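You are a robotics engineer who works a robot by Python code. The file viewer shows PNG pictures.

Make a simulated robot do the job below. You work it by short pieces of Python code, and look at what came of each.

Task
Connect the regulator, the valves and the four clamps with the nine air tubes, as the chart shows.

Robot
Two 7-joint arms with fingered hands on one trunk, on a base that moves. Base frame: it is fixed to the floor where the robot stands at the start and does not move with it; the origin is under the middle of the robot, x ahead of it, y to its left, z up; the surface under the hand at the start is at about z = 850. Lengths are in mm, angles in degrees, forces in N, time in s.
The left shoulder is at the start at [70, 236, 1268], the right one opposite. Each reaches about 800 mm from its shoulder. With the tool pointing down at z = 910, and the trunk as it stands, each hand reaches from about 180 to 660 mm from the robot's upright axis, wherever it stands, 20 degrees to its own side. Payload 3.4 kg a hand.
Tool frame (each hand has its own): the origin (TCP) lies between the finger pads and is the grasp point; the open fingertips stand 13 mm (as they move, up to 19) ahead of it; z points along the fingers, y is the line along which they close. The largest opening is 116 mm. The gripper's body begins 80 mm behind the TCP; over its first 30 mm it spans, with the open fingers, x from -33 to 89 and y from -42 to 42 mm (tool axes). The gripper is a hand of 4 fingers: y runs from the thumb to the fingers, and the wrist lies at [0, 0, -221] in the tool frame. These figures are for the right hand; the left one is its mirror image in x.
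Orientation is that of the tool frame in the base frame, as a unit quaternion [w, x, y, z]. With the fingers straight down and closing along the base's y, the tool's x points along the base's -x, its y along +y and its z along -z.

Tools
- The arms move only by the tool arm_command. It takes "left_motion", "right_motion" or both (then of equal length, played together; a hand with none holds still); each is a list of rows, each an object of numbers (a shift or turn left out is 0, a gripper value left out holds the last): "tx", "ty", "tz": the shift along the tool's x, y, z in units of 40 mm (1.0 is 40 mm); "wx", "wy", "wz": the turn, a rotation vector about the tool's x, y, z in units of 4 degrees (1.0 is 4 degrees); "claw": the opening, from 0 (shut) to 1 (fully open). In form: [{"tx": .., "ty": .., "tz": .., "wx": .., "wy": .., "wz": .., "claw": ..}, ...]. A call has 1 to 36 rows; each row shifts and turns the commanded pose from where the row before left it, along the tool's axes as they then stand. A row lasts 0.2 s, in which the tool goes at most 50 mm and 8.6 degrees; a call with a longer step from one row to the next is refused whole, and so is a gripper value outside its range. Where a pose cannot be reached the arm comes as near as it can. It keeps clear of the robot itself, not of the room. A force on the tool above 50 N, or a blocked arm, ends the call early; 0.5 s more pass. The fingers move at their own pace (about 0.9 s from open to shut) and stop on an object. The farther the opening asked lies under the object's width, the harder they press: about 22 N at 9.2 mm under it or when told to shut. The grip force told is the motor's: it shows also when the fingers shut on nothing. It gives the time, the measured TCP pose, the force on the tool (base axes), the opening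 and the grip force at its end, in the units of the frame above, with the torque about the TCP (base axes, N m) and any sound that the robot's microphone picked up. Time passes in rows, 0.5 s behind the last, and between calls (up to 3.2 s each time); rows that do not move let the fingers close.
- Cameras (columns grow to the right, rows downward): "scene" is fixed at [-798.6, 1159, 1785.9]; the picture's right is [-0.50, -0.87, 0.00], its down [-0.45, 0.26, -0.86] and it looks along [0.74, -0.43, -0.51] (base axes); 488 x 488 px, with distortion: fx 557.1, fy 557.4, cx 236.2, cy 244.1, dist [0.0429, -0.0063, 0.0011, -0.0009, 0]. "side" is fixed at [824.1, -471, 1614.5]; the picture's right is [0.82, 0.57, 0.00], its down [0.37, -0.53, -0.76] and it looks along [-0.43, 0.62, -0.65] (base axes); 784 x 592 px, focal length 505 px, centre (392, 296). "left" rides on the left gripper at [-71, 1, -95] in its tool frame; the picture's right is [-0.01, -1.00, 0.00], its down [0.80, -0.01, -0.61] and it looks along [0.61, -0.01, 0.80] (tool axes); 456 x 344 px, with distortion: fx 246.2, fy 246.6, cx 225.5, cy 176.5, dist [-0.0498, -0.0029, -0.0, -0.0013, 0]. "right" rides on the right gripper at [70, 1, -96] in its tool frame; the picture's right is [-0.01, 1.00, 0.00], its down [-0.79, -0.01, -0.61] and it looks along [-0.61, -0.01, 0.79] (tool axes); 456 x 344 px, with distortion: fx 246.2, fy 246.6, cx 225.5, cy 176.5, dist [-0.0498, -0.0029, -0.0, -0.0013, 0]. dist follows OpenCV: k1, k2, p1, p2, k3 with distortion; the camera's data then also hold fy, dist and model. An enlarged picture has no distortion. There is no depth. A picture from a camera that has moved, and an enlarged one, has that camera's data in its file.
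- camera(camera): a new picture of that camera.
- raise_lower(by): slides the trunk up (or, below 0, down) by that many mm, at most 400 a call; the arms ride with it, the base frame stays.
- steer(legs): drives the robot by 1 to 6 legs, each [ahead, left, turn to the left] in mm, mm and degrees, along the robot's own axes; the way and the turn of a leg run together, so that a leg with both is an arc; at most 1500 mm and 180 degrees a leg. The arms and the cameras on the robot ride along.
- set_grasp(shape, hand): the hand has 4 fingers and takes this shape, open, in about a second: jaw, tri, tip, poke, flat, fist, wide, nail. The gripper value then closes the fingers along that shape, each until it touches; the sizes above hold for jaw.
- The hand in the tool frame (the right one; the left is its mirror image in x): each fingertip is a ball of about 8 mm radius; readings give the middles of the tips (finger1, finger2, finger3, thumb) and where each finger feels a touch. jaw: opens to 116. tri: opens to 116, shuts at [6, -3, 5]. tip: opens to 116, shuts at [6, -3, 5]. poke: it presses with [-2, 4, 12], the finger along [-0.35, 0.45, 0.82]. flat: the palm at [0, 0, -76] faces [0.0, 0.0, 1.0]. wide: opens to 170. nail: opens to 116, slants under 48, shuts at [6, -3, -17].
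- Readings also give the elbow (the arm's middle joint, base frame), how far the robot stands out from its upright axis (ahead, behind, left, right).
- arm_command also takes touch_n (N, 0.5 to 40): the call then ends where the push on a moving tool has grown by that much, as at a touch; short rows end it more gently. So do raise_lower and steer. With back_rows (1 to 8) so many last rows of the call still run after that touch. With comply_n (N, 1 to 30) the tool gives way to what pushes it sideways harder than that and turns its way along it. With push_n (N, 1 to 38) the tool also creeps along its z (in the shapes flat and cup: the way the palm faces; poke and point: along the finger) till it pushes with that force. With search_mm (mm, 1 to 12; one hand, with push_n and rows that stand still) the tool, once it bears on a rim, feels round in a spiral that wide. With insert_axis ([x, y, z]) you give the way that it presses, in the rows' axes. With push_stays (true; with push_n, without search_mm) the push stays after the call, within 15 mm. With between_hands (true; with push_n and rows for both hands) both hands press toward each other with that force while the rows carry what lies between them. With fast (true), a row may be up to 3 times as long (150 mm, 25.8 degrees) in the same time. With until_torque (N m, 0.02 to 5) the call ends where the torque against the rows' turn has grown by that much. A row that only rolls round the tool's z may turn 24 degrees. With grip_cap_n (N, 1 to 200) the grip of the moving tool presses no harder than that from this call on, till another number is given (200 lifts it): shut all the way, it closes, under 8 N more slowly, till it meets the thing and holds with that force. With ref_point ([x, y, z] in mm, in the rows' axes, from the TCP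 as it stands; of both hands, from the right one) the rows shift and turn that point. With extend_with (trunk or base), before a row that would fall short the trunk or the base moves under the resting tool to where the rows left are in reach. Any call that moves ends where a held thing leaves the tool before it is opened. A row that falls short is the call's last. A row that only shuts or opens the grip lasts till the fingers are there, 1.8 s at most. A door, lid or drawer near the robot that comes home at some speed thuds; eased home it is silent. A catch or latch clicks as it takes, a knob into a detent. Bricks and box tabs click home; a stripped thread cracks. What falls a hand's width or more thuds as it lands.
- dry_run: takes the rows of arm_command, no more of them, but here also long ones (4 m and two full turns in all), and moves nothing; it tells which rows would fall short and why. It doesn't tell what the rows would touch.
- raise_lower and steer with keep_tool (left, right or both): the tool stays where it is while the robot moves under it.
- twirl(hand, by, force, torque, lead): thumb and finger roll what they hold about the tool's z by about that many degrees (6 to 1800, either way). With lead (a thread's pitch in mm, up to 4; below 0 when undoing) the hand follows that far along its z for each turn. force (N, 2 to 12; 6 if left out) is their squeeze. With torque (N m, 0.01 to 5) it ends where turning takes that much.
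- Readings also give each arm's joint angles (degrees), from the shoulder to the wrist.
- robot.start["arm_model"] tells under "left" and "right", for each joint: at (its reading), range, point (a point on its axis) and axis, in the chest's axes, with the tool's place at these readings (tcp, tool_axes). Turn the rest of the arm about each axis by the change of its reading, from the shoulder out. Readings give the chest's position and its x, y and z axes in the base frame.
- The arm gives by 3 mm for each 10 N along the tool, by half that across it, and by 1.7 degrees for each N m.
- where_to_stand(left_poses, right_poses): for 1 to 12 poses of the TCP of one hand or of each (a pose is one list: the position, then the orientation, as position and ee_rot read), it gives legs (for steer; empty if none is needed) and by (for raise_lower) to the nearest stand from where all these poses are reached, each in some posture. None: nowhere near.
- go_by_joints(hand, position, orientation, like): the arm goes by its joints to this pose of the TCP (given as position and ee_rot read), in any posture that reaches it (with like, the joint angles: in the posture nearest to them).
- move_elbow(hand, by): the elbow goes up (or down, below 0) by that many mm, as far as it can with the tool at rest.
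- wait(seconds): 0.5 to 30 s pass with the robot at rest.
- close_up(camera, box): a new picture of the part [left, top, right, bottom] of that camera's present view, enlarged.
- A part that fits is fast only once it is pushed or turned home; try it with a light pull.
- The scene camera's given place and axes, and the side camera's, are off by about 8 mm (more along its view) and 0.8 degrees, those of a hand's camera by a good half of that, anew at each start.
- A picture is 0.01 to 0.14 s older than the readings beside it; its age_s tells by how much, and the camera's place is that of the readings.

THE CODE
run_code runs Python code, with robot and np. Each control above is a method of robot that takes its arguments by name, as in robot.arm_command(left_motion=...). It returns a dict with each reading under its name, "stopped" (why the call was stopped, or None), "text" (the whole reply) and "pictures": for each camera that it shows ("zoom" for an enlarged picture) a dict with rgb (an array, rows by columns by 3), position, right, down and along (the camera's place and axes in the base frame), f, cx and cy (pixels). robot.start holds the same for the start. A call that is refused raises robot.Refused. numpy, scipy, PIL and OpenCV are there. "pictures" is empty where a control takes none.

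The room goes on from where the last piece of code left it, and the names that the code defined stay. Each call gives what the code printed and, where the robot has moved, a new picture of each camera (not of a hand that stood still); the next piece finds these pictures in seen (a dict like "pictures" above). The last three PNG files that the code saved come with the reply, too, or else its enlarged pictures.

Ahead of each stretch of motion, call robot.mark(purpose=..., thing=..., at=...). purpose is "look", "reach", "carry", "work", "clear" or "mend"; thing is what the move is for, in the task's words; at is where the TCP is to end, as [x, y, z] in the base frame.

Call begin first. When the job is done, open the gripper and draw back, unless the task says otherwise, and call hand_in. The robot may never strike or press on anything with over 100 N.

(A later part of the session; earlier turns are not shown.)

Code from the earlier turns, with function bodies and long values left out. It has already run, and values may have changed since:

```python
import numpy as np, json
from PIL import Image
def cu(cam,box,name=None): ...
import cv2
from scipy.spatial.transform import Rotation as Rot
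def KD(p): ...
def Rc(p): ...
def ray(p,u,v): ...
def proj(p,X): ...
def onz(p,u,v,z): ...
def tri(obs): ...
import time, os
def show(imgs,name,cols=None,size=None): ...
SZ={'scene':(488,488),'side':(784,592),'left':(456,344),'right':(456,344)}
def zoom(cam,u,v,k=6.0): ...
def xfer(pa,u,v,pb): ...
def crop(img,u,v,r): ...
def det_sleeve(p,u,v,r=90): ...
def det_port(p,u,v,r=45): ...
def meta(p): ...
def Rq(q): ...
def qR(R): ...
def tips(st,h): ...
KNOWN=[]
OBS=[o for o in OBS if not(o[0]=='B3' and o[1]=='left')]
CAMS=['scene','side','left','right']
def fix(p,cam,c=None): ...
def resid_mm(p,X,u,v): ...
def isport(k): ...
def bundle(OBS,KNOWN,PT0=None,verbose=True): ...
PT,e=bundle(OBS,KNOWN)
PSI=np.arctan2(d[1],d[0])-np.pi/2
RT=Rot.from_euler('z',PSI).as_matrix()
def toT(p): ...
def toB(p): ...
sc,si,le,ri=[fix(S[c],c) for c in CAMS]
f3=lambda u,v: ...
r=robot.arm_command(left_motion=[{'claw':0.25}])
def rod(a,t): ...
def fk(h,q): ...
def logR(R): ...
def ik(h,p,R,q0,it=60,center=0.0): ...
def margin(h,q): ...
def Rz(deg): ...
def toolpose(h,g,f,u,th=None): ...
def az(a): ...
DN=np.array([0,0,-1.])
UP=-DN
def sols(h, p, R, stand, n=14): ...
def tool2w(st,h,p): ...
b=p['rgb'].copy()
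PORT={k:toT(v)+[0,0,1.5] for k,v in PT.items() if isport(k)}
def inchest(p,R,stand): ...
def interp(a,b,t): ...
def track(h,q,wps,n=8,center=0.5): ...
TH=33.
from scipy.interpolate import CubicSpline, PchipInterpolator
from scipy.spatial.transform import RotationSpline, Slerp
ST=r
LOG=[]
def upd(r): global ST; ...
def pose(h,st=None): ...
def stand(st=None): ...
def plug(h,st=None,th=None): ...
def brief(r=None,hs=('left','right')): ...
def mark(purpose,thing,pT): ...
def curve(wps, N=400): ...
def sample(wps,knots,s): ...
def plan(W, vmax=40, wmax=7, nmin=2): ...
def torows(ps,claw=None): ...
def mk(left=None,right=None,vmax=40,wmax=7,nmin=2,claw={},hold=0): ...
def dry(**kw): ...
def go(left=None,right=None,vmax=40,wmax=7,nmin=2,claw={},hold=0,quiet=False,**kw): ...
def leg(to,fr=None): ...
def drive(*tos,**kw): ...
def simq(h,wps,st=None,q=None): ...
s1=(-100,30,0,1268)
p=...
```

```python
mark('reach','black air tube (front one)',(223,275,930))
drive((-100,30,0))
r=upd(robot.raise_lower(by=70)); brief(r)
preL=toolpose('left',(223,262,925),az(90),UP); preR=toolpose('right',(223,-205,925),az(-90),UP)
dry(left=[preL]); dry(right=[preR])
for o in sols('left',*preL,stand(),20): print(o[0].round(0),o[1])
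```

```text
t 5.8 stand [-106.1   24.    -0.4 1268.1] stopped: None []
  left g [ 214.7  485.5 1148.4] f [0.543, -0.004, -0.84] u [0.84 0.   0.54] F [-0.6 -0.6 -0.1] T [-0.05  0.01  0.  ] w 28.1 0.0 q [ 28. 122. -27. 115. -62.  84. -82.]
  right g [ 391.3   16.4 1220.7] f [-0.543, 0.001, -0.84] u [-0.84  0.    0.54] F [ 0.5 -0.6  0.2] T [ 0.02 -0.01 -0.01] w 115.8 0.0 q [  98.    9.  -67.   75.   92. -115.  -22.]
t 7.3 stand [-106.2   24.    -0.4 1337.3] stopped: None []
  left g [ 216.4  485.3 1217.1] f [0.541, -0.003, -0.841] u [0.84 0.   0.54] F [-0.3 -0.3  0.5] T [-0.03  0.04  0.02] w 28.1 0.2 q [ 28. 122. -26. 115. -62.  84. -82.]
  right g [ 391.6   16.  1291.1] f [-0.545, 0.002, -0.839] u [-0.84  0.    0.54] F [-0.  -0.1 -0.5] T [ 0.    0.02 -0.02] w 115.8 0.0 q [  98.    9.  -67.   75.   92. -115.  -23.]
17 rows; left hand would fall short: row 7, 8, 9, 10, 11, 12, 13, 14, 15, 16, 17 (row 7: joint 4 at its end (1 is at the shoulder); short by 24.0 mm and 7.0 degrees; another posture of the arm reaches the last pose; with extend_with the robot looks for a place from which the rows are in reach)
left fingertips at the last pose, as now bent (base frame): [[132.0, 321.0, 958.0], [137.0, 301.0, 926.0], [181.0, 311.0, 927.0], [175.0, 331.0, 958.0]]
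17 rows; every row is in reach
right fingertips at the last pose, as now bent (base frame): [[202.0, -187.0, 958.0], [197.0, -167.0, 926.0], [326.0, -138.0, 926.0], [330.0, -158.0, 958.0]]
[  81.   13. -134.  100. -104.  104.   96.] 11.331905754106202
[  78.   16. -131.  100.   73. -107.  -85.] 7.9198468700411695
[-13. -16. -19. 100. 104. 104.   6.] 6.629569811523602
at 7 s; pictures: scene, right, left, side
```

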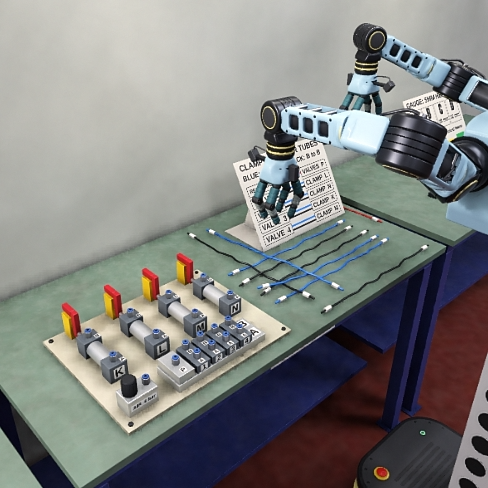

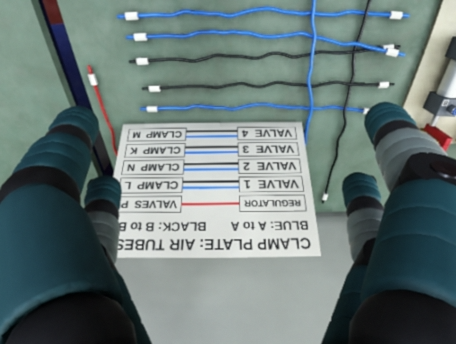

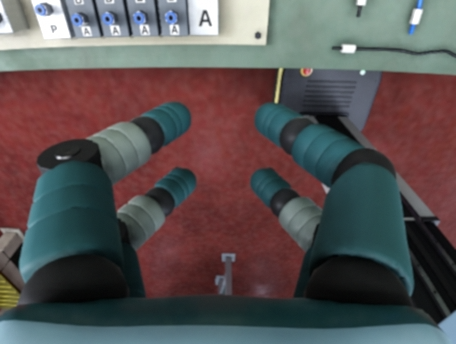

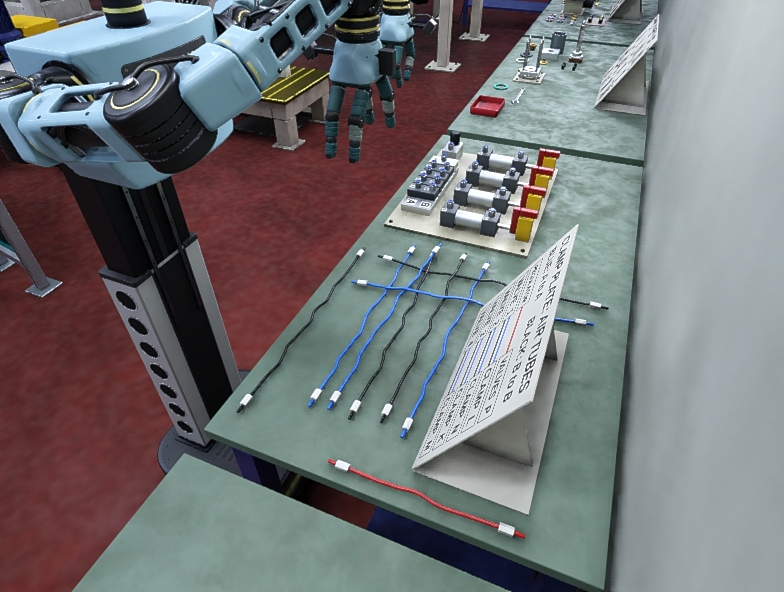

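```python
from scipy.ndimage import gaussian_filter, map_coordinates
from scipy.optimize import minimize
CUR={}
def full(cam):
    CUR[cam]=robot.camera(camera=cam)['pictures'][cam]; return CUR[cam]
def zat(cam,XT,k=6.0):
    u,v=proj(fix(CUR[cam],cam),toB(XT)); W,H=SZ[cam]
    if not(0<u<W and 0<v<H) or (toB(XT)-CUR[cam]['position'])@CUR[cam]['along']<20: return None
    p=zoom(cam,u,v,k); p['cam']=cam; return p
def pin(p):
    q=fix(p,p['cam']); R=Rc(q)@RT; o=toT(q['position'])
    def f(X):
        Xc=(X-o)@R.T; return Xc[...,:2]/Xc[...,2:]*q['f']+[q['cx'],q['cy']]
    return f,o,R
STUB=16.5
def frame(f,u):
    f=np.array(f,float)/np.linalg.norm(f);u=u-f*(u@f);u=u/np.linalg.norm(u); return f,u,np.cross(f,u)
def model_edges(c,f,u,o,tube=True):
    # returns 3D points and 3D tangents of visible outline
    f,u,w=frame(f,u); v=c-o; v/=np.linalg.norm(v); P=[];Tn=[]
    a=np.radians(np.arange(6)*60); V=6.85*(np.outer(np.cos(a),u)+np.outer(np.sin(a),w))
    Nf=np.outer(np.cos(a+np.pi/6),u)+np.outer(np.sin(a+np.pi/6),w); vis=Nf@v<0
    s=np.linspace(-9.5,9.5,12)[:,None]; side=np.cross(f,v); ns=np.linalg.norm(side); side/=ns
    for i in range(6):
        if vis[i]!=vis[i-1]: P.append(c+V[i]+s*f);Tn.append(np.tile(f,(12,1)))
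    t=np.linspace(.15,.85,4)[:,None]
    for e in (1,-1):
        endvis=e*f@v<0
        for i in range(6):
            if vis[i]!=endvis or (vis[i] and endvis):
                A,B=V[i],V[(i+1)%6]; pts=A+(B-A)*t
                keep=(np.abs(pts@side)>3.3)|vis[i]
                P.append((c+e*11*f+pts)[keep]);Tn.append(np.tile((B-A)/np.linalg.norm(B-A),(keep.sum(),1)))
    hid=6*abs(f@v)/ns
    s0=12+(hid if f@v>0 else 0); 
    if s0<11+STUB-4:
        s=np.linspace(s0,11+STUB-2.5,14)[:,None]
        for sg in (1,-1): P.append(c+s*f+sg*3*side);Tn.append(np.tile(f,(14,1)))
    fp=np.cross(v,side); fp*=np.sign(fp@f)
    ext=3*abs(f@v)+0.0; a=np.linspace(-1.1,1.1,12)[:,None]; rr=max(2.0,ext)
    base=c+(11+STUB)*f-fp*(rr-ext*0.8)
    P.append(base+rr*np.cos(a)*fp+2.9*np.sin(a)*side); tt=-rr*np.sin(a)*fp+2.9*np.cos(a)*side; Tn.append(tt/np.linalg.norm(tt,axis=1)[:,None])
    if tube:
        s0=12+(hid if f@v<0 else 0); s=np.linspace(s0,s0+6,5)[:,None]
        for sg in (1,-1): P.append(c-s*f+sg*3*side);Tn.append(np.tile(f,(5,1)))
    return np.vstack(P),np.vstack(Tn)
def occluded(P,o,caps):
    m=np.zeros(len(P),bool)
    for C,rad in caps:
        d=P-o;L=np.linalg.norm(d,axis=1);d=d/L[:,None]; t=d@(C-o); dist=np.linalg.norm((C-o)-d*t[:,None],axis=1); m|=(dist<rad)&(t<L+2)
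    return m
def fitplug(pics,c,f,u,sig=(3,3,3,6,6,10),caps=[],name=None,seed=0):
    # sig: along f, along u, along w (mm), pitch (about w), yaw (about u), roll (deg)
    f,u,w=frame(f,np.array(u,float)); c=np.array(c,float); sig=np.array(sig,float); views=[]
    for p in pics:
        pr,o,R=pin(p); ppm=p['f']/((c-o)@R[2]); lab=cv2.cvtColor(p['rgb'],cv2.COLOR_RGB2Lab).astype(np.float32); lab[...,1:]*=2
        G=[]
        for s in (1.0,0.35):
            sp=max(0.8,s*ppm); b=cv2.GaussianBlur(lab,(0,0),sp); G.append((cv2.Sobel(b,-1,1,0,ksize=3)*sp/8,cv2.Sobel(b,-1,0,1,ksize=3)*sp/8))
        views.append((pr,o,G,ppm))
    def ps(x):
        x=x*sig; Rm=Rot.from_rotvec(np.radians(x[3]*w+x[4]*u+x[5]*f)).as_matrix(); return c+x[0]*f+x[1]*u+x[2]*w,Rm@f,Rm@u,Rm
    def prep(x):
        cc,ff,uu,Rm=ps(x); out=[]
        for pr,o,G,ppm in views:
            P,Tn=model_edges(cc,ff,uu,o); k=~occluded(P,o,caps); out.append(((P[k]-cc)@Rm,Tn[k]@Rm))
        return out
    def score(Xs,M,lev):
        x=Xs*sig; Rm=Rot.from_rotvec(np.radians(np.outer(x[:,3],w)+np.outer(x[:,4],u)+np.outer(x[:,5],f))).as_matrix(); cc=c+x[:,:3]@np.array([f,u,w]); tot=np.zeros(len(Xs))
        for (pr,o,G,ppm),(P,Tn) in zip(views,M):
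            if not len(P): continue
            Pw=cc[:,None]+np.einsum('kij,nj->kni',Rm,P); a=pr(Pw); t=pr(Pw+0.1*np.einsum('kij,nj->kni',Rm,Tn))-a; t/=np.linalg.norm(t,axis=2,keepdims=True)
            mx,my=a[...,0].astype(np.float32),a[...,1].astype(np.float32)
            gx=cv2.remap(G[lev][0],mx,my,cv2.INTER_LINEAR);gy=cv2.remap(G[lev][1],mx,my,cv2.INTER_LINEAR)
            gn=np.linalg.norm(gx*t[...,1:2]-gy*t[...,0:1],axis=2); gt=np.linalg.norm(gx*t[...,0:1]+gy*t[...,1:2],axis=2)
            tot+=np.sqrt(np.maximum(gn-0.7*gt,0)+1).sum(1)
        return tot-1.5*(Xs**2).sum(1)
    rg=np.random.default_rng(seed); mu=np.zeros(6); C=np.eye(6)
    for it in range(18):
        lev=0 if it<8 else 1
        if it%3==0: M=prep(mu)
        if it==8: C=C+np.eye(6)*0.01
        Xs=rg.multivariate_normal(mu,C,1500 if it==0 else 400); sc_=score(Xs,M,lev); E=Xs[np.argsort(-sc_)[:40]]; mu=E.mean(0); C=np.cov(E.T)*1.5+1e-6*np.eye(6)
    cc,ff,uu,_=ps(mu); tiles=[]
    for p,(pr,o,G,ppm) in zip(pics,views):
        P,Tn=model_edges(cc,ff,uu,o); k=~occluded(P,o,caps); m=pr(cc+6*ff); s=260/(64*ppm)
        b=cv2.warpAffine(p['rgb'],np.array([[s,0,130-s*m[0]],[0,s,130-s*m[1]]]),(260,260),flags=cv2.INTER_CUBIC)
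        for a in (pr(P[k])-m)*s+130: cv2.circle(b,(int(round(a[0])),int(round(a[1]))),1,(255,60,0),-1)
        cv2.putText(b,p['cam']+' '+(name or ''),(2,12),0,.45,(255,255,0),1); tiles.append(b)
    return cc,ff,uu,tiles
for c in CAMS: full(c)
END={}
tl=[];t=time.time()
for k,f,cams in [('T1L',90,['scene','side','left']),('T1R',-90,['scene','side']),('T2R',-90,['scene','side','right']),('T5R',-90,['scene','side','right']),('T5L',90,['scene','side','right']),('T8n',180,['scene','side','left'])]:
    c0=toT(PT[k]);pics=[p for p in (zat(c,c0) for c in cams) if p is not None]
    cc,ff,uu,ti=fitplug(pics,c0,az(f),UP,name=k); END[k]=(cc,ff,uu); tl+=ti; print(k,c0.round(1),cc.round(1),ff.round(3).tolist(),uu.round(2))
show(tl,'a.png',6);print(time.time()-t)
```

```text
T1L [222.9 274.6 857.8] [223.5 274.1 856.2] [-0.002, 1.0, 0.004] [-0.08 -0.    1.  ]
T1R [ 223.3 -217.5  857.9] [ 224.3 -218.3  855.8] [-0.003, -1.0, -0.002] [ 0.01 -0.    1.  ]
T2R [ 337.1 -156.8  858. ] [ 338.8 -159.5  858.2] [-0.001, -1.0, 0.009] [-0.01  0.01  1.  ]
T5R [ 472.4 -138.6  858. ] [ 473.2 -140.   856.2] [0.0, -1.0, -0.018] [-0.   -0.02  1.  ]
T5L [469.  353.1 859.6] [468.4 353.  858.4] [0.039, 0.985, -0.166] [0.01 0.17 0.99]
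T8n [278.4 172.8 858.7] [278.7 171.2 856.7] [-0.992, -0.092, -0.083] [-0.08 -0.03  1.  ]
23.643799543380737
at 7 s; pictures: a.png
```

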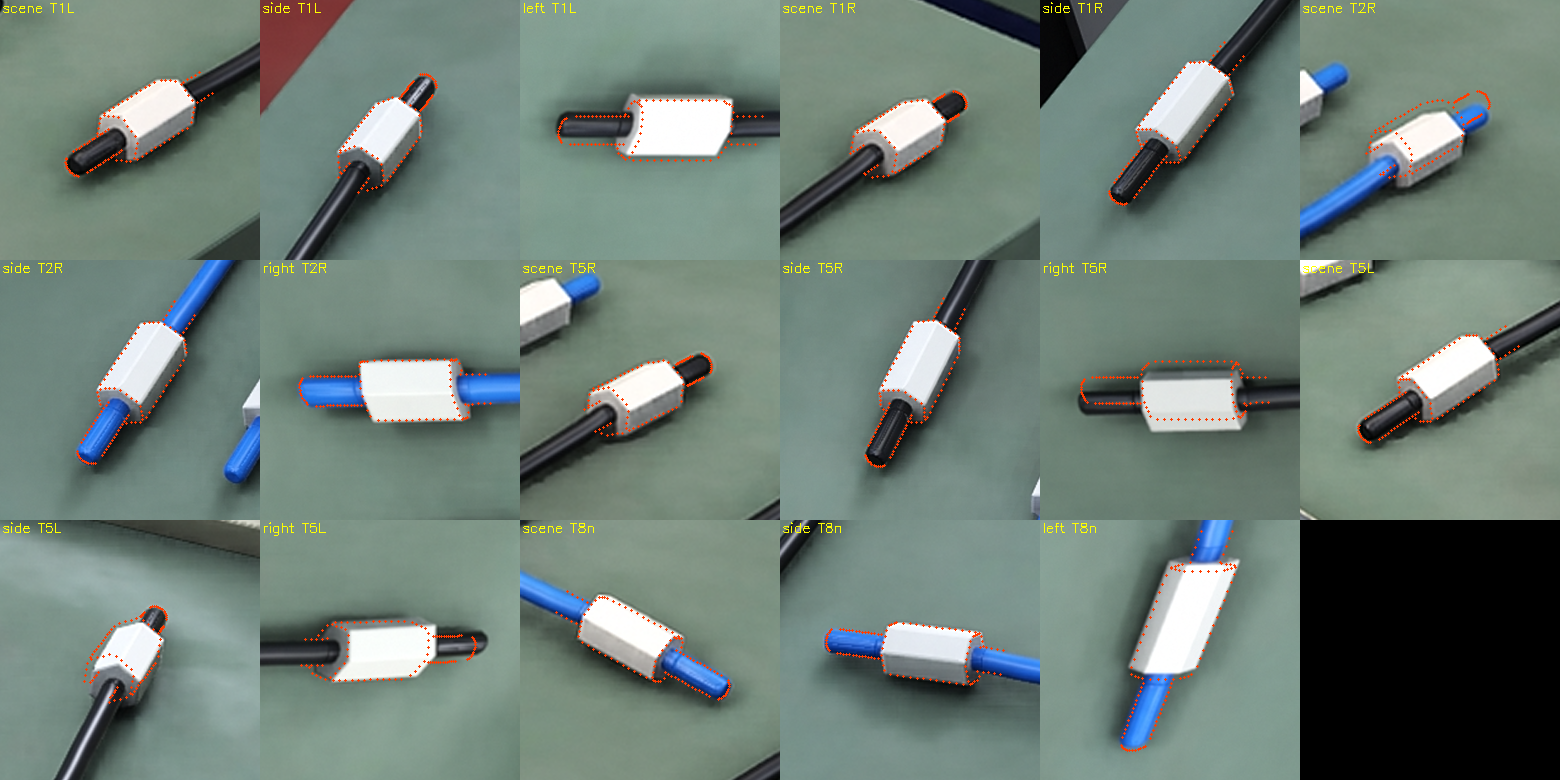

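```python
DIRS={k:(90 if k[-1]=='L' else -90 if k[-1]=='R' and k[0]=='T' else 180 if k[-1]=='n' else 0) for k in PT if k[0] in 'TR'}
def obs_sleeve(k,cam,c0,f0,u0=UP,caps=[]):
    p=zat(cam,c0)
    if p is None: return None
    cc,ff,uu,ti=fitplug([p],c0,f0,u0,sig=(2.5,2.5,2.5,4,4,5),name=k,caps=caps)
    u,v=pin(p)[0](cc); return (k,cam,meta(p),u,v,0.35 if cam in('scene','side') else 0.6),ti[0]
def obs_port(k,cam):
    p=zat(cam,toT(PT[k]))
    if p is None: return None
    pr,o,R=pin(p); u,v=pr(toT(PT[k])); ppm=p['f']/((toT(PT[k])-o)@R[2])
    cx,cy,b=det_port(p,u,v,int(13*ppm)); b=cv2.resize(b,(260,260)); cv2.putText(b,cam+k,(2,12),0,.45,(255,255,0),1)
    return (k,cam,meta(p),cx,cy,0.6),b
new=[];tl=[]
for k in DIRS:
    for cam in ('scene','side'):
        if k=='Rf' and cam=='scene': continue
        o=obs_sleeve(k,cam,toT(PT[k])-[0,0,1.5],az(DIRS[k])); new.append(o[0]); tl.append(o[1])
show(tl,'a.png',8,size=180); tl=[]; new2=[]
for cam,ks in [('right',['T2R','T3R','T4R','T5R','T6R','T2L','T5L','Rn','T7f']),('left',['T1L','T8n'])]:
    for k in ks:
        o=obs_sleeve(k,cam,toT(PT[k])-[0,0,1.5],az(DIRS[k])); new2.append(o[0]); tl.append(o[1])
for k in ['A1','A2','A3','A4','P']:
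    o=obs_port(k,'left'); new2.append(o[0]); tl.append(o[1])
show(tl,'b.png',8,size=180)
```

```text
at 7 s; pictures: a.png, b.png
```

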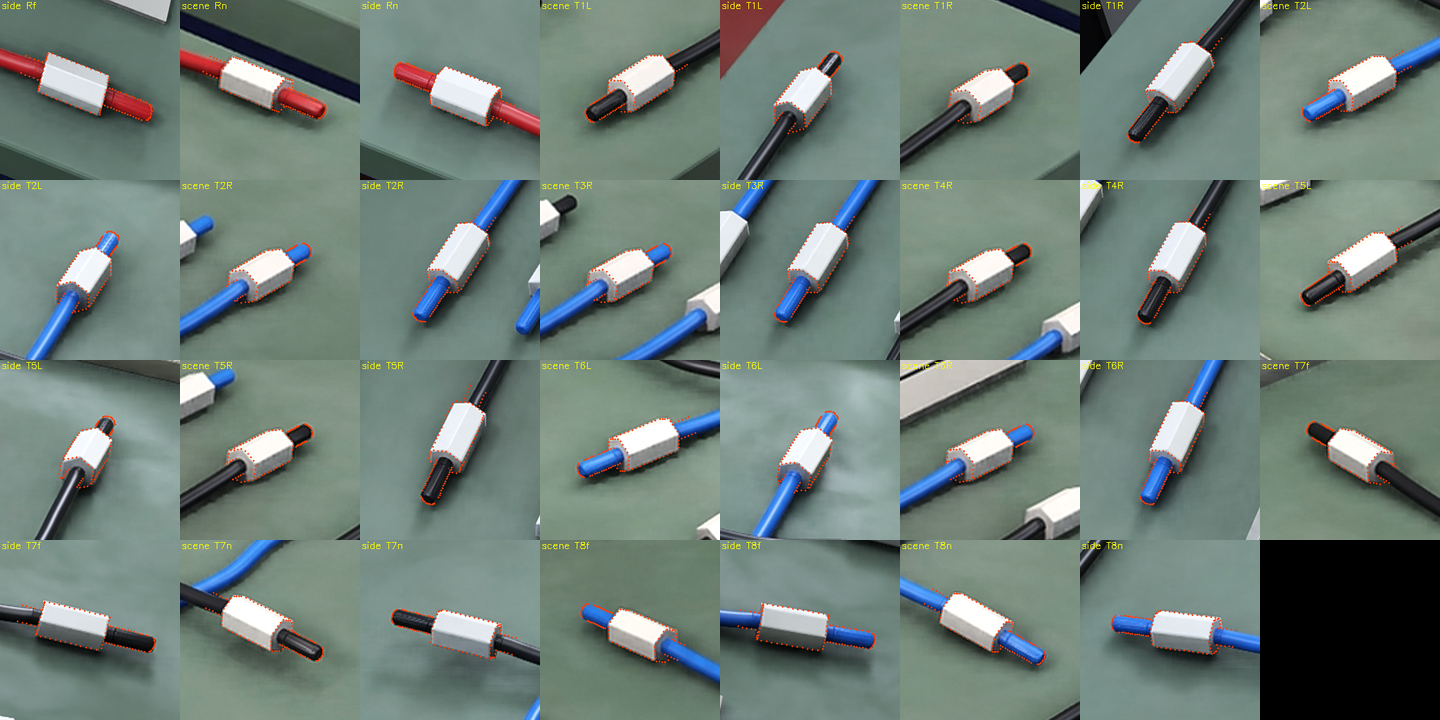

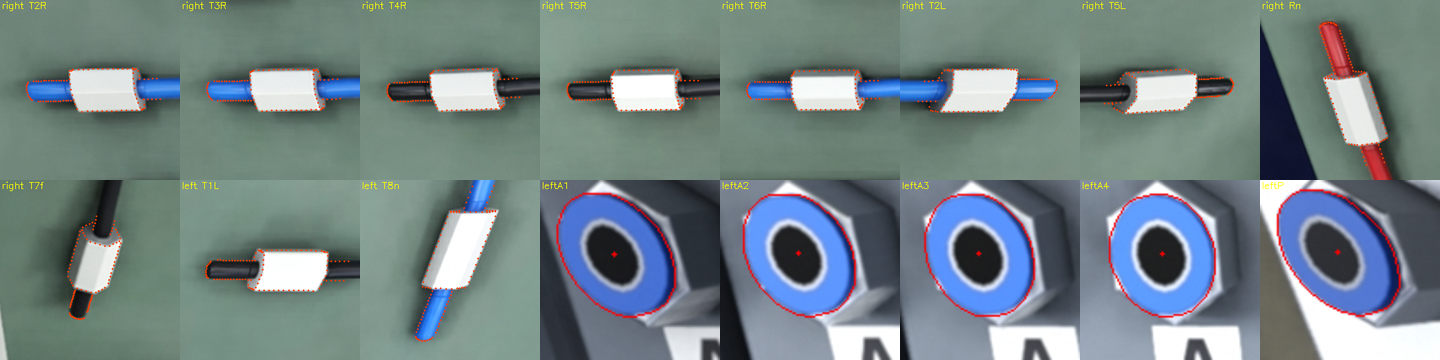

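```python
OBS=[o for o in OBS if not(o[0][0] in 'TR' and o[1] in('scene','side'))]+new+new2
PT,e=bundle(OBS,KNOWN)
for k in ['T1L','T1R','T5R','T8n','T8f','Rn','B4','MB','KB','NB','A1']: print(k,toT(PT[k]).round(1),end='; ')
print([ (o[0],o[1],x.round(1).tolist()) for o,x in zip(OBS,e) if np.abs(x).max()>0.8])
q0=np.array(ST['left_joint angles']);q1=np.array([81,13,-134,100,-104,104,96.]);s=stand()
for t in np.linspace(0,1,9):
    p,R,Ps,_=fk('left',q0+(q1-q0)*t); print((Rz(s[2])@p+[s[0],s[1],s[3]]).round(0),R[:,2].round(1),Ps[5].round(0),Ps[3].round(0))
```

```text
{'scene': array([-6.19, -8.68,  8.25, -0.46, -0.37,  0.36]), 'side': array([-1.45,  2.37,  3.86,  0.24,  0.6 , -0.13]), 'left': array([ 0.55,  3.29, -2.29,  0.62,  0.44,  0.01]), 'right': array([-0.92,  0.15,  7.52, -0.09, -0.01, -0.64])} [927.64 857.14]
scene 0.21104751932013213
side 0.38394451265682966
left 0.46447568848481613
right 0.3328004521127723
T1L [223.2 275.  857.8]; T1R [ 222.6 -215.3  857.3]; T5R [ 470.3 -138.1  857.1]; T8n [278.1 172.2 858.3]; T8f [765.4 227.8 856.1]; Rn [ 446.8 -266.7  856.7]; B4 [313.3 563.4 925.2]; MB [500.7 607.4 927.5]; KB [501.4 846.5 927.6]; NB [500.3 488.  927.5]; A1 [272.  698.1 925.2]; [('T2L', 'left', [-0.1, -0.9]), ('T7n', 'left', [-0.1, -1.1]), ('T1L', 'left', [-0.3, -1.5]), ('Rn', 'right', [-0.9, 0.5])]
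[ 227.  477. 1226.] [ 0.  0. -1.] [330. 455. 111.] [ 26. 472. 132.]
[ 217.  459. 1149.] [-0.1 -0.2 -1. ] [346. 471.  29.] [ 46. 499.  70.]
[ 209.  414. 1078.] [-0.3 -0.2 -0.9] [371. 446. -53.] [ 80. 509.  12.]
[ 198.  357. 1022.] [-0.4 -0.2 -0.9] [ 395.  387. -121.] [125. 500. -36.]
[182. 302. 982.] [-0.5 -0.1 -0.8] [ 408.  306. -172.] [177. 476. -70.]
[167. 265. 954.] [-0.6  0.1 -0.8] [ 403.  219. -207.] [228. 438. -89.]
[162. 249. 937.] [-0.5  0.4 -0.8] [ 382.  142. -232.] [274. 390. -92.]
[178. 253. 931.] [-0.3  0.7 -0.7] [ 352.   87. -253.] [310. 335. -81.]
[221. 265. 943.] [ 0.   0.8 -0.5] [ 325.   57. -274.] [332. 276. -61.]
at 7 s; pictures: none, as the robot has not moved
```

```python
mark('reach','black air tube, left sleeve',preL[0])
r=upd(robot.go_by_joints(hand='left',position=toB(preL[0]).tolist(),orientation=qR(RT@preL[1]),like=[81,13,-134,100,-104,104,96])); brief(r)
d=dry(right=[preR])
if 'every row' in d['text']:
    mark('reach','black air tube, right sleeve',preR[0])
    go(right=[preR],claw={'right':0.25})
```

```text
t 10.8 stand [-106.2   24.    -0.4 1337.5] stopped: None []
  left g [223.2 262.1 925.2] f [0.0, 1.0, 0.001] u [ 0. -0.  1.] F [-0.5  0.6  0.4] T [ 0.02 -0.01 -0.02] w 28.1 0.0 q [  80.   13. -133.  101. -104.  105.   98.]
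  right g [ 389.    13.9 1291.5] f [-0.543, 0.001, -0.84] u [-0.84  0.    0.54] F [ 0.7  0.3 -0.2] T [-0.01  0.05 -0.01] w 115.8 0.0 q [  98.    9.  -67.   75.   92. -115.  -22.]
17 rows; every row is in reach
right fingertips at the last pose, as now bent (base frame): [[203.0, -185.0, 958.0], [198.0, -165.0, 926.0], [327.0, -135.0, 926.0], [332.0, -156.0, 958.0]]
t 15.1 stand [-106.2   24.    -0.4 1338. ] stopped: None []
  right g [ 222.2 -204.9  926.2] f [0.002, -1.0, -0.003] u [ 0.01 -0.    1.  ] F [ 0.2 -0.7  0.9] T [0.03 0.01 0.  ] w 29.5 0.0 q [  86.    7. -139.  100.   83.  -98.  -82.]
at 15 s; pictures: scene, right, left, side
```

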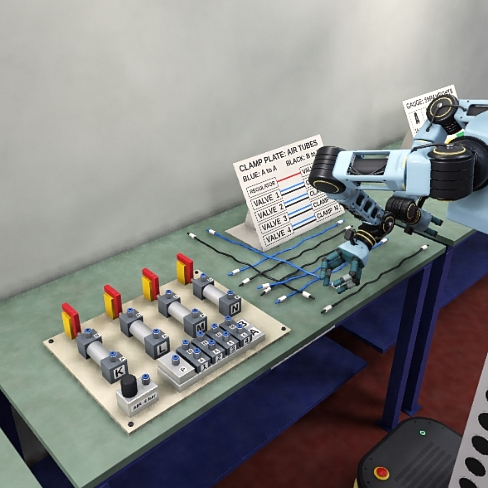

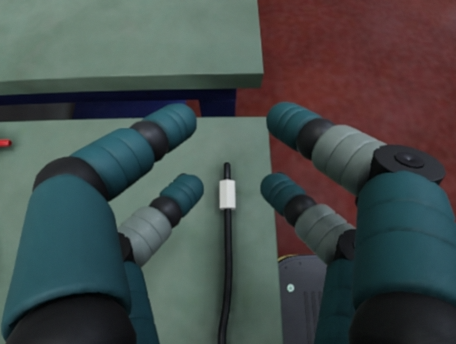

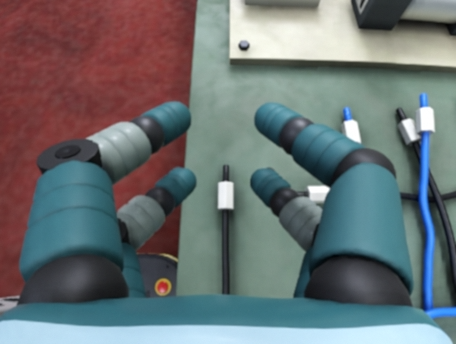

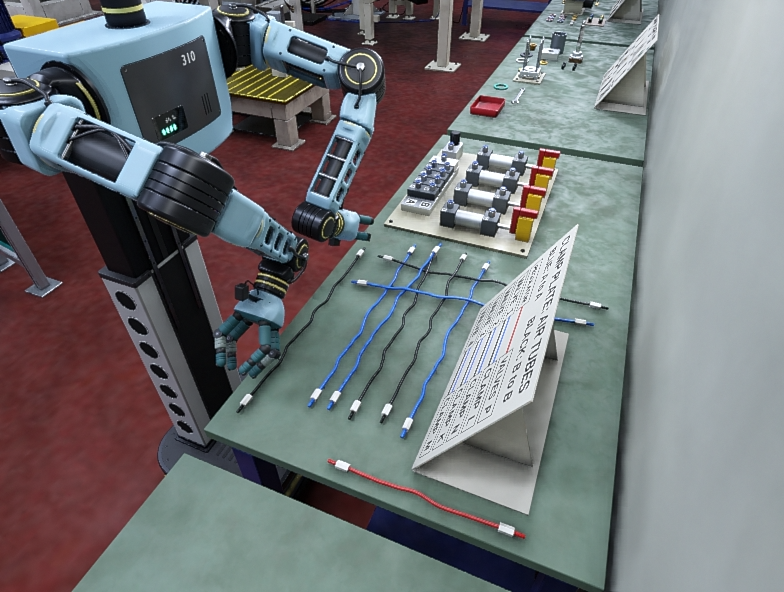

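```python
for c in CAMS: full(c)
tl=[];new3=[]
for k,cam in [('T1L','left'),('T1R','right')]:
    o=obs_sleeve(k,cam,toT(PT[k]),az(DIRS[k])); new3.append(o[0][:5]+(0.3,)); tl.append(o[1])
show(tl,'a.png')
ims=[];ZT={}
for h in ('left','right'):
    p=cu(h,[140,80,316,212]);p['cam']=h;ZT[h]=p; pr,o,R=pin(p); b=p['rgb'].copy(); b=cv2.resize(b,None,fx=2,fy=2,interpolation=cv2.INTER_CUBIC)
    for i,X in enumerate(toT(tips(ST,h))):
        u,v=pr(X)*2+.5; cv2.circle(b,(int(u),int(v)),int(2*p['f']*8/((X-o)@R[2])),(255,0,0),1); cv2.circle(b,(int(u),int(v)),2,(255,0,0),-1); print(h,i,round(u),round(v))
    ims.append(b)
show(ims[:1],'b.png');show(ims[1:],'c.png')
print(ST['left_fingertips'],ST['right_fingertips'])
```

```text
left 0 206 243
left 1 253 568
left 2 659 572
left 3 693 247
right 0 734 252
right 1 678 605
right 2 235 618
right 3 174 272
[[-19.3, 21.8, 4.1], [19.3, 21.2, 4.7], [19.5, -22.7, 4.8], [-18.7, -21.5, 5.1]] [[19.4, 22.3, 4.9], [-19.0, 21.4, 4.9], [-19.6, -23.0, 4.9], [18.8, -23.4, 4.4]]
at 15 s; pictures: a.png, b.png, c.png
```

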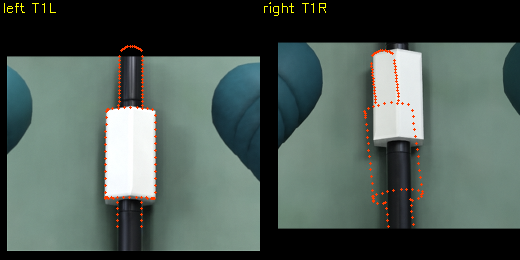

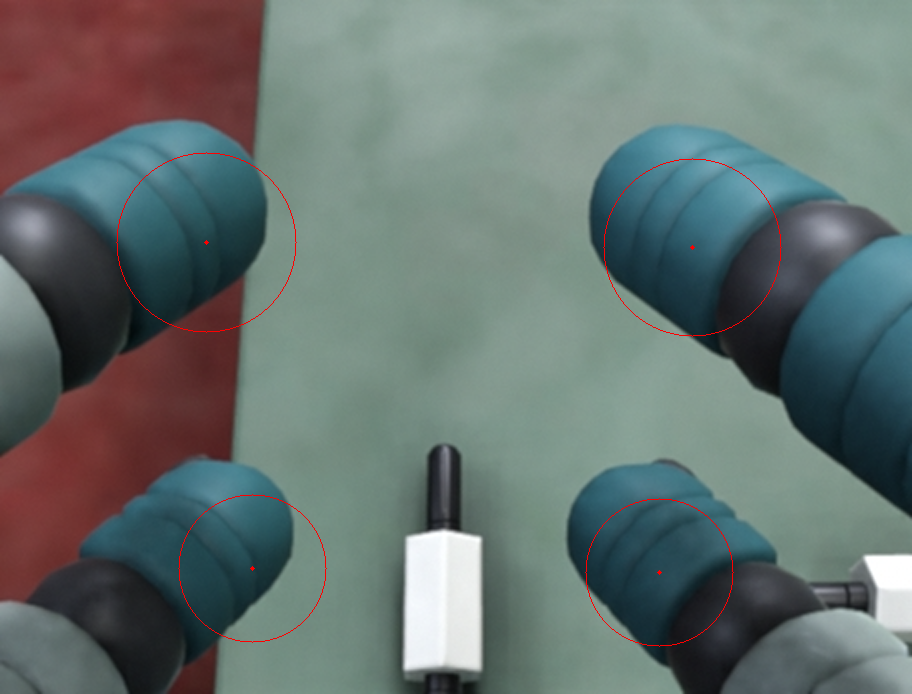

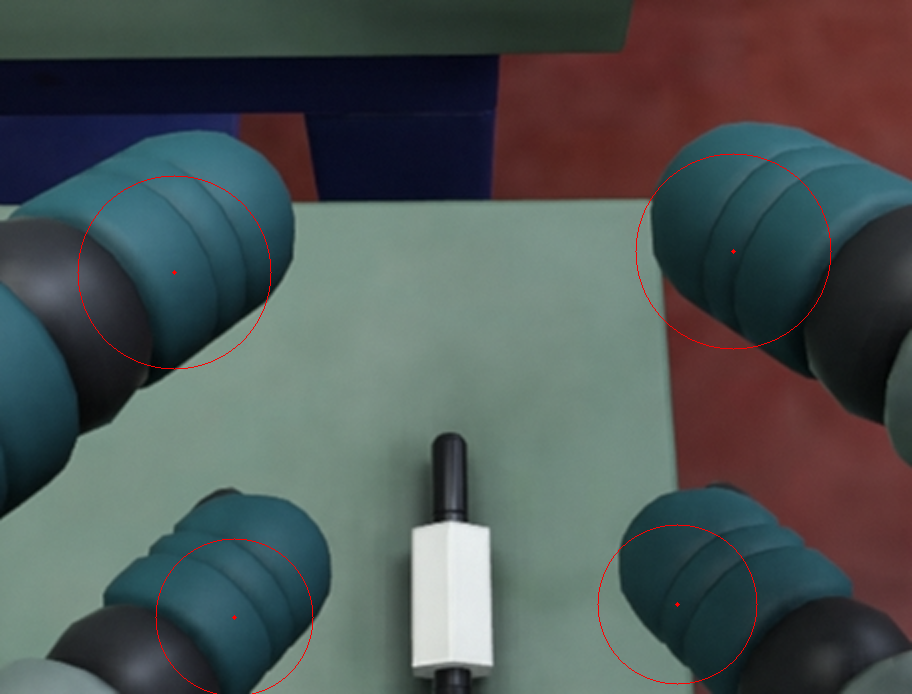

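```python
for h,d in (('left',[(177,209),(219,533),(642,536),(679,213)]),('right',[(742,214),(695,563),(256,569),(204,220)])):
    for X,(u,v) in zip(tips(ST,h),d): KNOWN.append((h,meta(ZT[h]),X,(u-.5)/2,(v-.5)/2,0.5))
PT,e=bundle(OBS,KNOWN)
def zat(cam,XT,k=None,fov=72):
    P=fix(CUR[cam],cam); u,v=proj(P,toB(XT)); W,H=SZ[cam]; dep=(toB(XT)-P['position'])@P['along']
    if not(0<u<W and 0<v<H) or dep<20: return None
    k=k or min(6,H/(fov*P['f']/dep))
    p=zoom(cam,u,v,max(k,1.2)); p['cam']=cam; return p
tl=[];new3=[]
for k,cam in [('T1L','left'),('T1R','right'),('T2L','left')]:
    o=obs_sleeve(k,cam,toT(PT[k]),az(DIRS[k])); new3.append(o[0][:5]+(0.3,)); tl.append(o[1])
show(tl,'a.png')
OBS+=new3[:2]
PT,e=bundle(OBS,KNOWN)
for k in ['T1L','T1R','T5R','T8n','T8f','Rn','B4','MB','KB','NB','A1']: print(k,toT(PT[k]).round(1),end='; ')
print([ (o[0],o[1],x.round(1).tolist()) for o,x in zip(OBS,e) if np.abs(x).max()>0.8]); print(e[len(OBS):].round(1).tolist())
```

```text
{'scene': array([-6.68, -9.86,  8.94, -0.44, -0.43,  0.47]), 'side': array([-0.15,  3.31,  3.03,  0.17,  0.72, -0.19]), 'left': array([ 2.98,  7.36, -1.43,  0.21,  0.63,  0.01]), 'right': array([-2.9 ,  5.06,  7.14, -0.55, -0.1 , -0.64])} [928.31 858.27]
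scene 0.2702861017494044
side 0.3568215947023899
left 0.5616722664998518
right 0.44348047934100315
{'scene': array([-5.3 , -6.94,  8.44, -0.57, -0.37,  0.52]), 'side': array([ 0.17,  2.97,  0.12,  0.26,  0.7 , -0.05]), 'left': array([ 2.5 ,  7.58, -1.82,  0.07,  0.45, -0.05]), 'right': array([-2.52,  5.05,  6.26, -0.32,  0.03, -0.44])} [927.9  858.68]
scene 0.4676590367348455
side 0.2918115110015303
left 0.7745750142366945
right 0.46994366980399005
T1L [223.7 272.3 858.5]; T1R [ 224.6 -219.7  859.1]; T5R [ 471.9 -141.2  858.6]; T8n [278.7 169.3 859.2]; T8f [766.2 226.1 856.9]; Rn [ 448.7 -270.1  858.6]; B4 [312.8 561.6 925.5]; MB [500.1 606.2 927.8]; KB [500.3 845.5 927.8]; NB [499.9 486.6 927.9]; A1 [271.3 696.6 925.5]; [('T5L', 'left', [0.4, -1.1]), ('T2L', 'left', [-0.0, -1.5]), ('T7n', 'left', [0.3, -1.9]), ('T1L', 'left', [0.6, -2.0]), ('T4R', 'right', [-0.3, 1.2]), ('Rn', 'right', [-0.5, 1.2]), ('A1', 'left', [0.8, 1.1]), ('A2', 'left', [0.7, 1.1]), ('A3', 'left', [0.6, 1.0]), ('A4', 'left', [0.7, 0.9]), ('P', 'left', [0.6, 1.3])]
[[0.4, 0.4], [1.5, 0.5], [-0.4, 0.5], [0.0, 0.8], [-0.1, -0.8], [-0.4, -0.1], [-0.0, -0.4], [-0.3, 0.0], [-0.7, -0.0], [-0.2, 0.9], [-1.3, 1.4], [-0.4, 0.3], [0.2, 2.1], [-0.4, 2.5], [0.5, -0.2], [1.6, 0.8], [0.0, 0.9], [-0.7, -0.2], [0.7, -1.0], [-0.3, -0.2], [-0.3, 0.4], [-0.5, 0.0]]
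at 15 s; pictures: a.png
```

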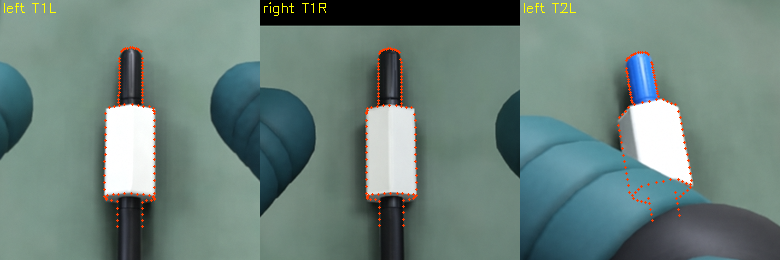

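```python
gL=np.array([223.5,271.5,0]);gR=np.array([224.3,-216.8,0])
mark('reach','black air tube, both sleeves',gL+[0,0,859])
go(left=[toolpose('left',gL+[0,0,866],az(90),UP)],right=[toolpose('right',gR+[0,0,866],az(-90),UP)],vmax=25)
go(left=[toolpose('left',gL+[0,0,854],az(90),UP)],vmax=1.5,touch_n=2.0)
print([l for l in ST['text'].split('\n') if 'touch' in l], toT(tips(ST,'left')).round(1))
```

```text
t 16.7 stand [-106.2   24.    -0.4 1336.7] stopped: None []
  left g [223.5 271.1 866.5] f [-0.003, 1.0, 0.002] u [ 0. -0.  1.] F [-0.6  0.2 -0.2] T [0.01 0.04 0.01] w 28.1 0.1 q [  73.   10. -137.   89. -108.  100.   95.]
  right g [ 225.1 -217.   865. ] f [-0.002, -1.0, 0.007] u [0.   0.01 1.  ] F [ 0.6 -0.4 -0.3] T [-0.   -0.01 -0.01] w 29.5 0.0 q [  74.    8. -139.   88.   74.  -98.  -84.]
t 19.1 stand [-106.2   24.    -0.4 1336.6] stopped: stopped in row 9 (left hand): the force on the tool changed by as much as was asked; the commanded pose now lies on the row's line, as far along as the tool got ["stopped in row 9 (left hand): the force on the tool changed by as much as was asked; the commanded pose now lies on the row's line, as far along as the tool got"]
  left g [223.9 269.7 859.4] f [-0.001, 1.0, 0.001] u [-0.01 -0.    1.  ] F [-0.8 -1.3  0.5] T [-0.03 -0.01  0.  ] w 27.9 0.1 q [  72.    9. -137.   88. -109.   99.   96.]
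[] [[201.9 289.8 891.9]
 [201.4 268.7 859. ]
 [245.2 269.7 859.3]
 [245.2 290.3 891.2]]
at 19 s; pictures: scene, right, left, side
```

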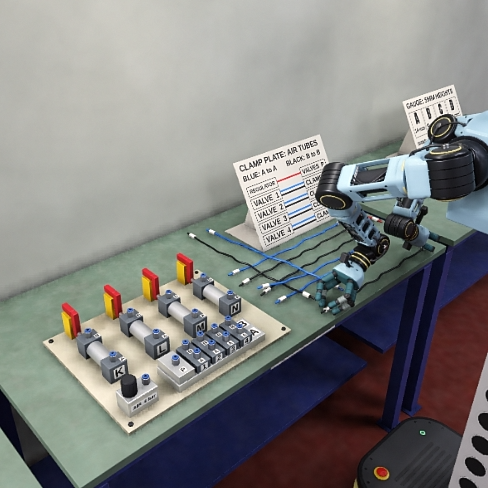

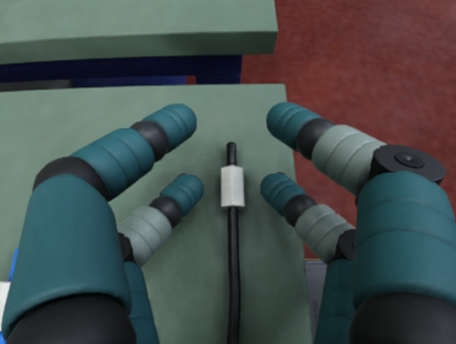

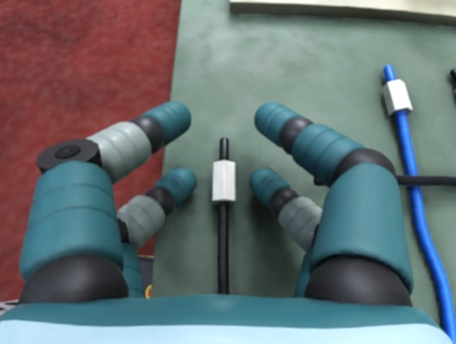

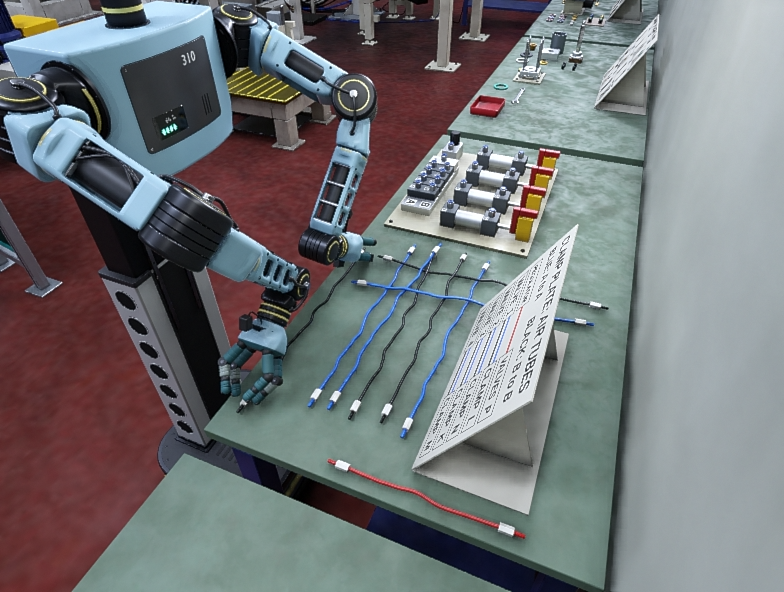

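```python
go(left=[toolpose('left',gL+[0,0,858.2],az(90),UP)],right=[toolpose('right',gR+[0,0,858.2],az(-90),UP)],vmax=4)
mark('work','pinch both sleeves of the black air tube',gL+[0,0,859])
r=upd(robot.arm_command(left_motion=[{'claw':0.02}],right_motion=[{'claw':0.02}])); brief(r)
print(ST['left_fingertips'],ST['right_fingertips'])
```

```text
t 20.3 stand [-106.2   24.    -0.4 1338.2] stopped: None ['left_touch: [-, [23.8, 23.7, 13.6], [23.2, -25.0, 13.9], -]']
  left g [221.9 272.8 858.3] f [0.004, 1.0, -0.003] u [0. 0. 1.] F [0.5 0.1 5.8] T [-0.03  0.06 -0.01] w 28.2 0.0 q [  72.   10. -137.   88. -109.   99.   95.]
  right g [ 225.4 -217.4  859.8] f [-0.001, -1.0, 0.006] u [-0.    0.01  1.  ] F [ 0.4 -1.1 -0.3] T [ 0.01 -0.02 -0.04] w 29.5 0.0 q [  73.    8. -139.   87.   74.  -98.  -85.]
t 26.0 stand [-106.2   24.    -0.4 1337.4] stopped: None ['left_touch: [-, [21.5, 6.8, 7.2], [20.7, -7.2, 7.6], -]', 'right_touch: [-, [-20.2, 4.7, 4.2], [-19.6, -5.1, 6.1], -]']
  left g [222.  272.7 858.9] f [0.004, 1.0, -0.004] u [0. 0. 1.] F [-2.4 -0.2  7.9] T [-0.01  0.06 -0.03] w 3.0 0.0 q [  72.   10. -137.   88. -109.   99.   95.]
  right g [ 224.  -217.2  859.6] f [-0.001, -1.0, 0.006] u [-0.    0.01  1.  ] F [-0.3 -0.5  3.4] T [ 0.04 -0.01 -0.01] w 8.5 14.9 q [  73.    8. -139.   87.   74.  -98.  -85.]
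[[-18.6, 9.9, 4.9], [18.7, 10.3, 5.2], [19.0, -10.7, 5.5], [-18.4, -8.9, 5.0]] [[18.5, 4.4, 1.7], [-19.3, 7.2, 1.9], [-19.5, -6.9, 2.4], [18.8, -5.9, 1.7]]
at 26 s; pictures: scene, right, left, side
```

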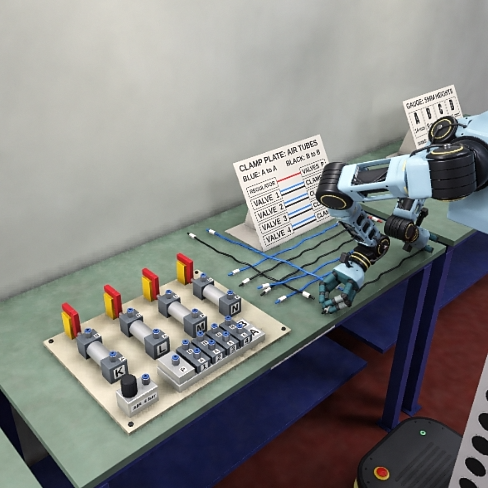

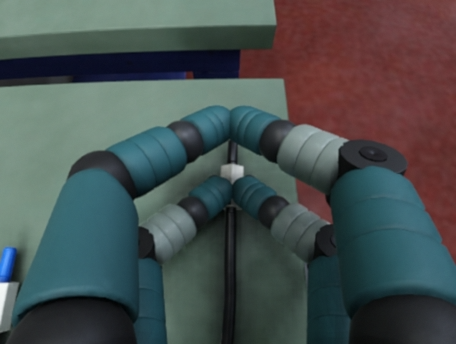

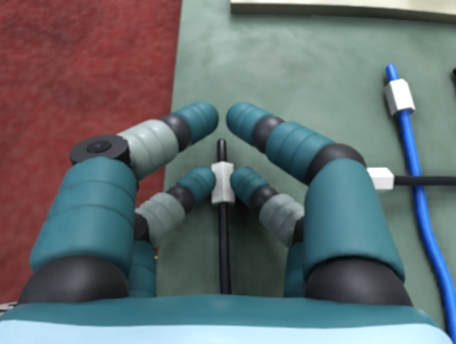

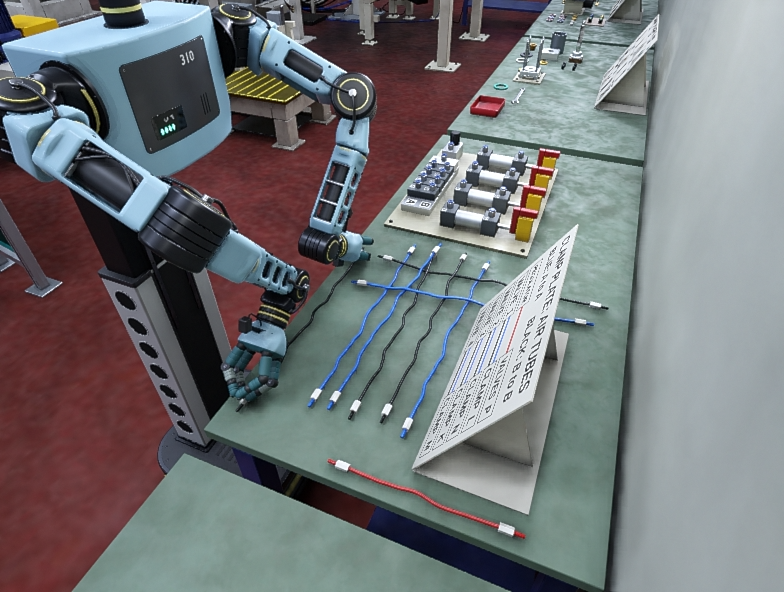

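```python
for c in CAMS: full(c)
print(ST['text'])
a=cu('left',[170,95,280,225]);b=cu('right',[178,95,288,225]); show([a['rgb'],b['rgb']],'a.png',size=700)
a=zat('scene',plug('left')[0]);b=zat('side',plug('right')[0]); 
def ctr(p,X,mm=70,out=600):
    pr,o,R=pin(p);m=pr(X);s=out/(mm*p['f']/((X-o)@R[2])); return cv2.warpAffine(p['rgb'],np.array([[s,0,out/2-s*m[0]],[0,s,out/2-s*m[1]]]),(out,out),flags=cv2.INTER_CUBIC)
show([ctr(a,plug('left')[0]),ctr(b,plug('right')[0])],'b.png')
```

```text
time: 26.0
left_position: [154.1, 321.5, 877.5]
left_ee_rot: [-0.296, 0.686, -0.55, -0.372]
left_ft_force: [-3.1, 0.3, 8.0]
left_mean force: [-2.29, -0.77, 7.94]
left_torque: [-0.02, 0.06, -0.03]
left_grip_width: 3.0
left_grip_force: 0.0
left_shape: tip
left_fingertips: [[-18.6, 9.9, 4.9], [18.7, 10.3, 5.2], [19.0, -10.7, 5.5], [-18.4, -8.9, 5.0]]
left_touch: [-, [21.5, 6.8, 7.2], [20.7, -7.2, 7.6], -]
left_joint angles: [71.7, 9.7, -137.2, 88.1, -108.8, 98.6, 95.1]
left_elbow: [151.9, 331.9, 1231.0]
right_position: [268.2, -167.6, 878.3]
right_ee_rot: [0.299, 0.686, -0.547, 0.375]
right_ft_force: [0.3, -0.6, 3.3]
right_mean force: [-0.16, -0.5, 3.35]
right_torque: [0.04, 0.0, -0.01]
right_grip_width: 8.5
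right_grip_force: 14.9
right_shape: jaw
right_fingertips: [[18.5, 4.4, 1.7], [-19.3, 7.2, 1.9], [-19.5, -6.9, 2.4], [18.8, -5.9, 1.7]]
right_touch: [-, [-20.2, 4.7, 4.2], [-19.6, -5.1, 6.1], -]
right_joint angles: [72.8, 7.7, -138.8, 87.0, 73.5, -97.7, -84.9]
right_elbow: [268.7, -171.9, 1239.3]
left joints allow a turn about the tool's z of: [260.0, -80.0]
right joints allow a turn about the tool's z of: [260.0, -80.0]
trunk travel left (down, up): [-845.0, 95.0]
robot x, y, heading: [-108.9, -0.3, 12.5]
stands out: [399.0, 263.0, 333.0, 323.0]
chest position: [-105.0, 3.2, 1337.4]
chest axes: [[0.9754, 0.2204, -0.0011], [-0.2204, 0.9754, 0.0003], [0.0011, 0.0, 1.0]]
at 29 s; pictures: a.png, b.png
```

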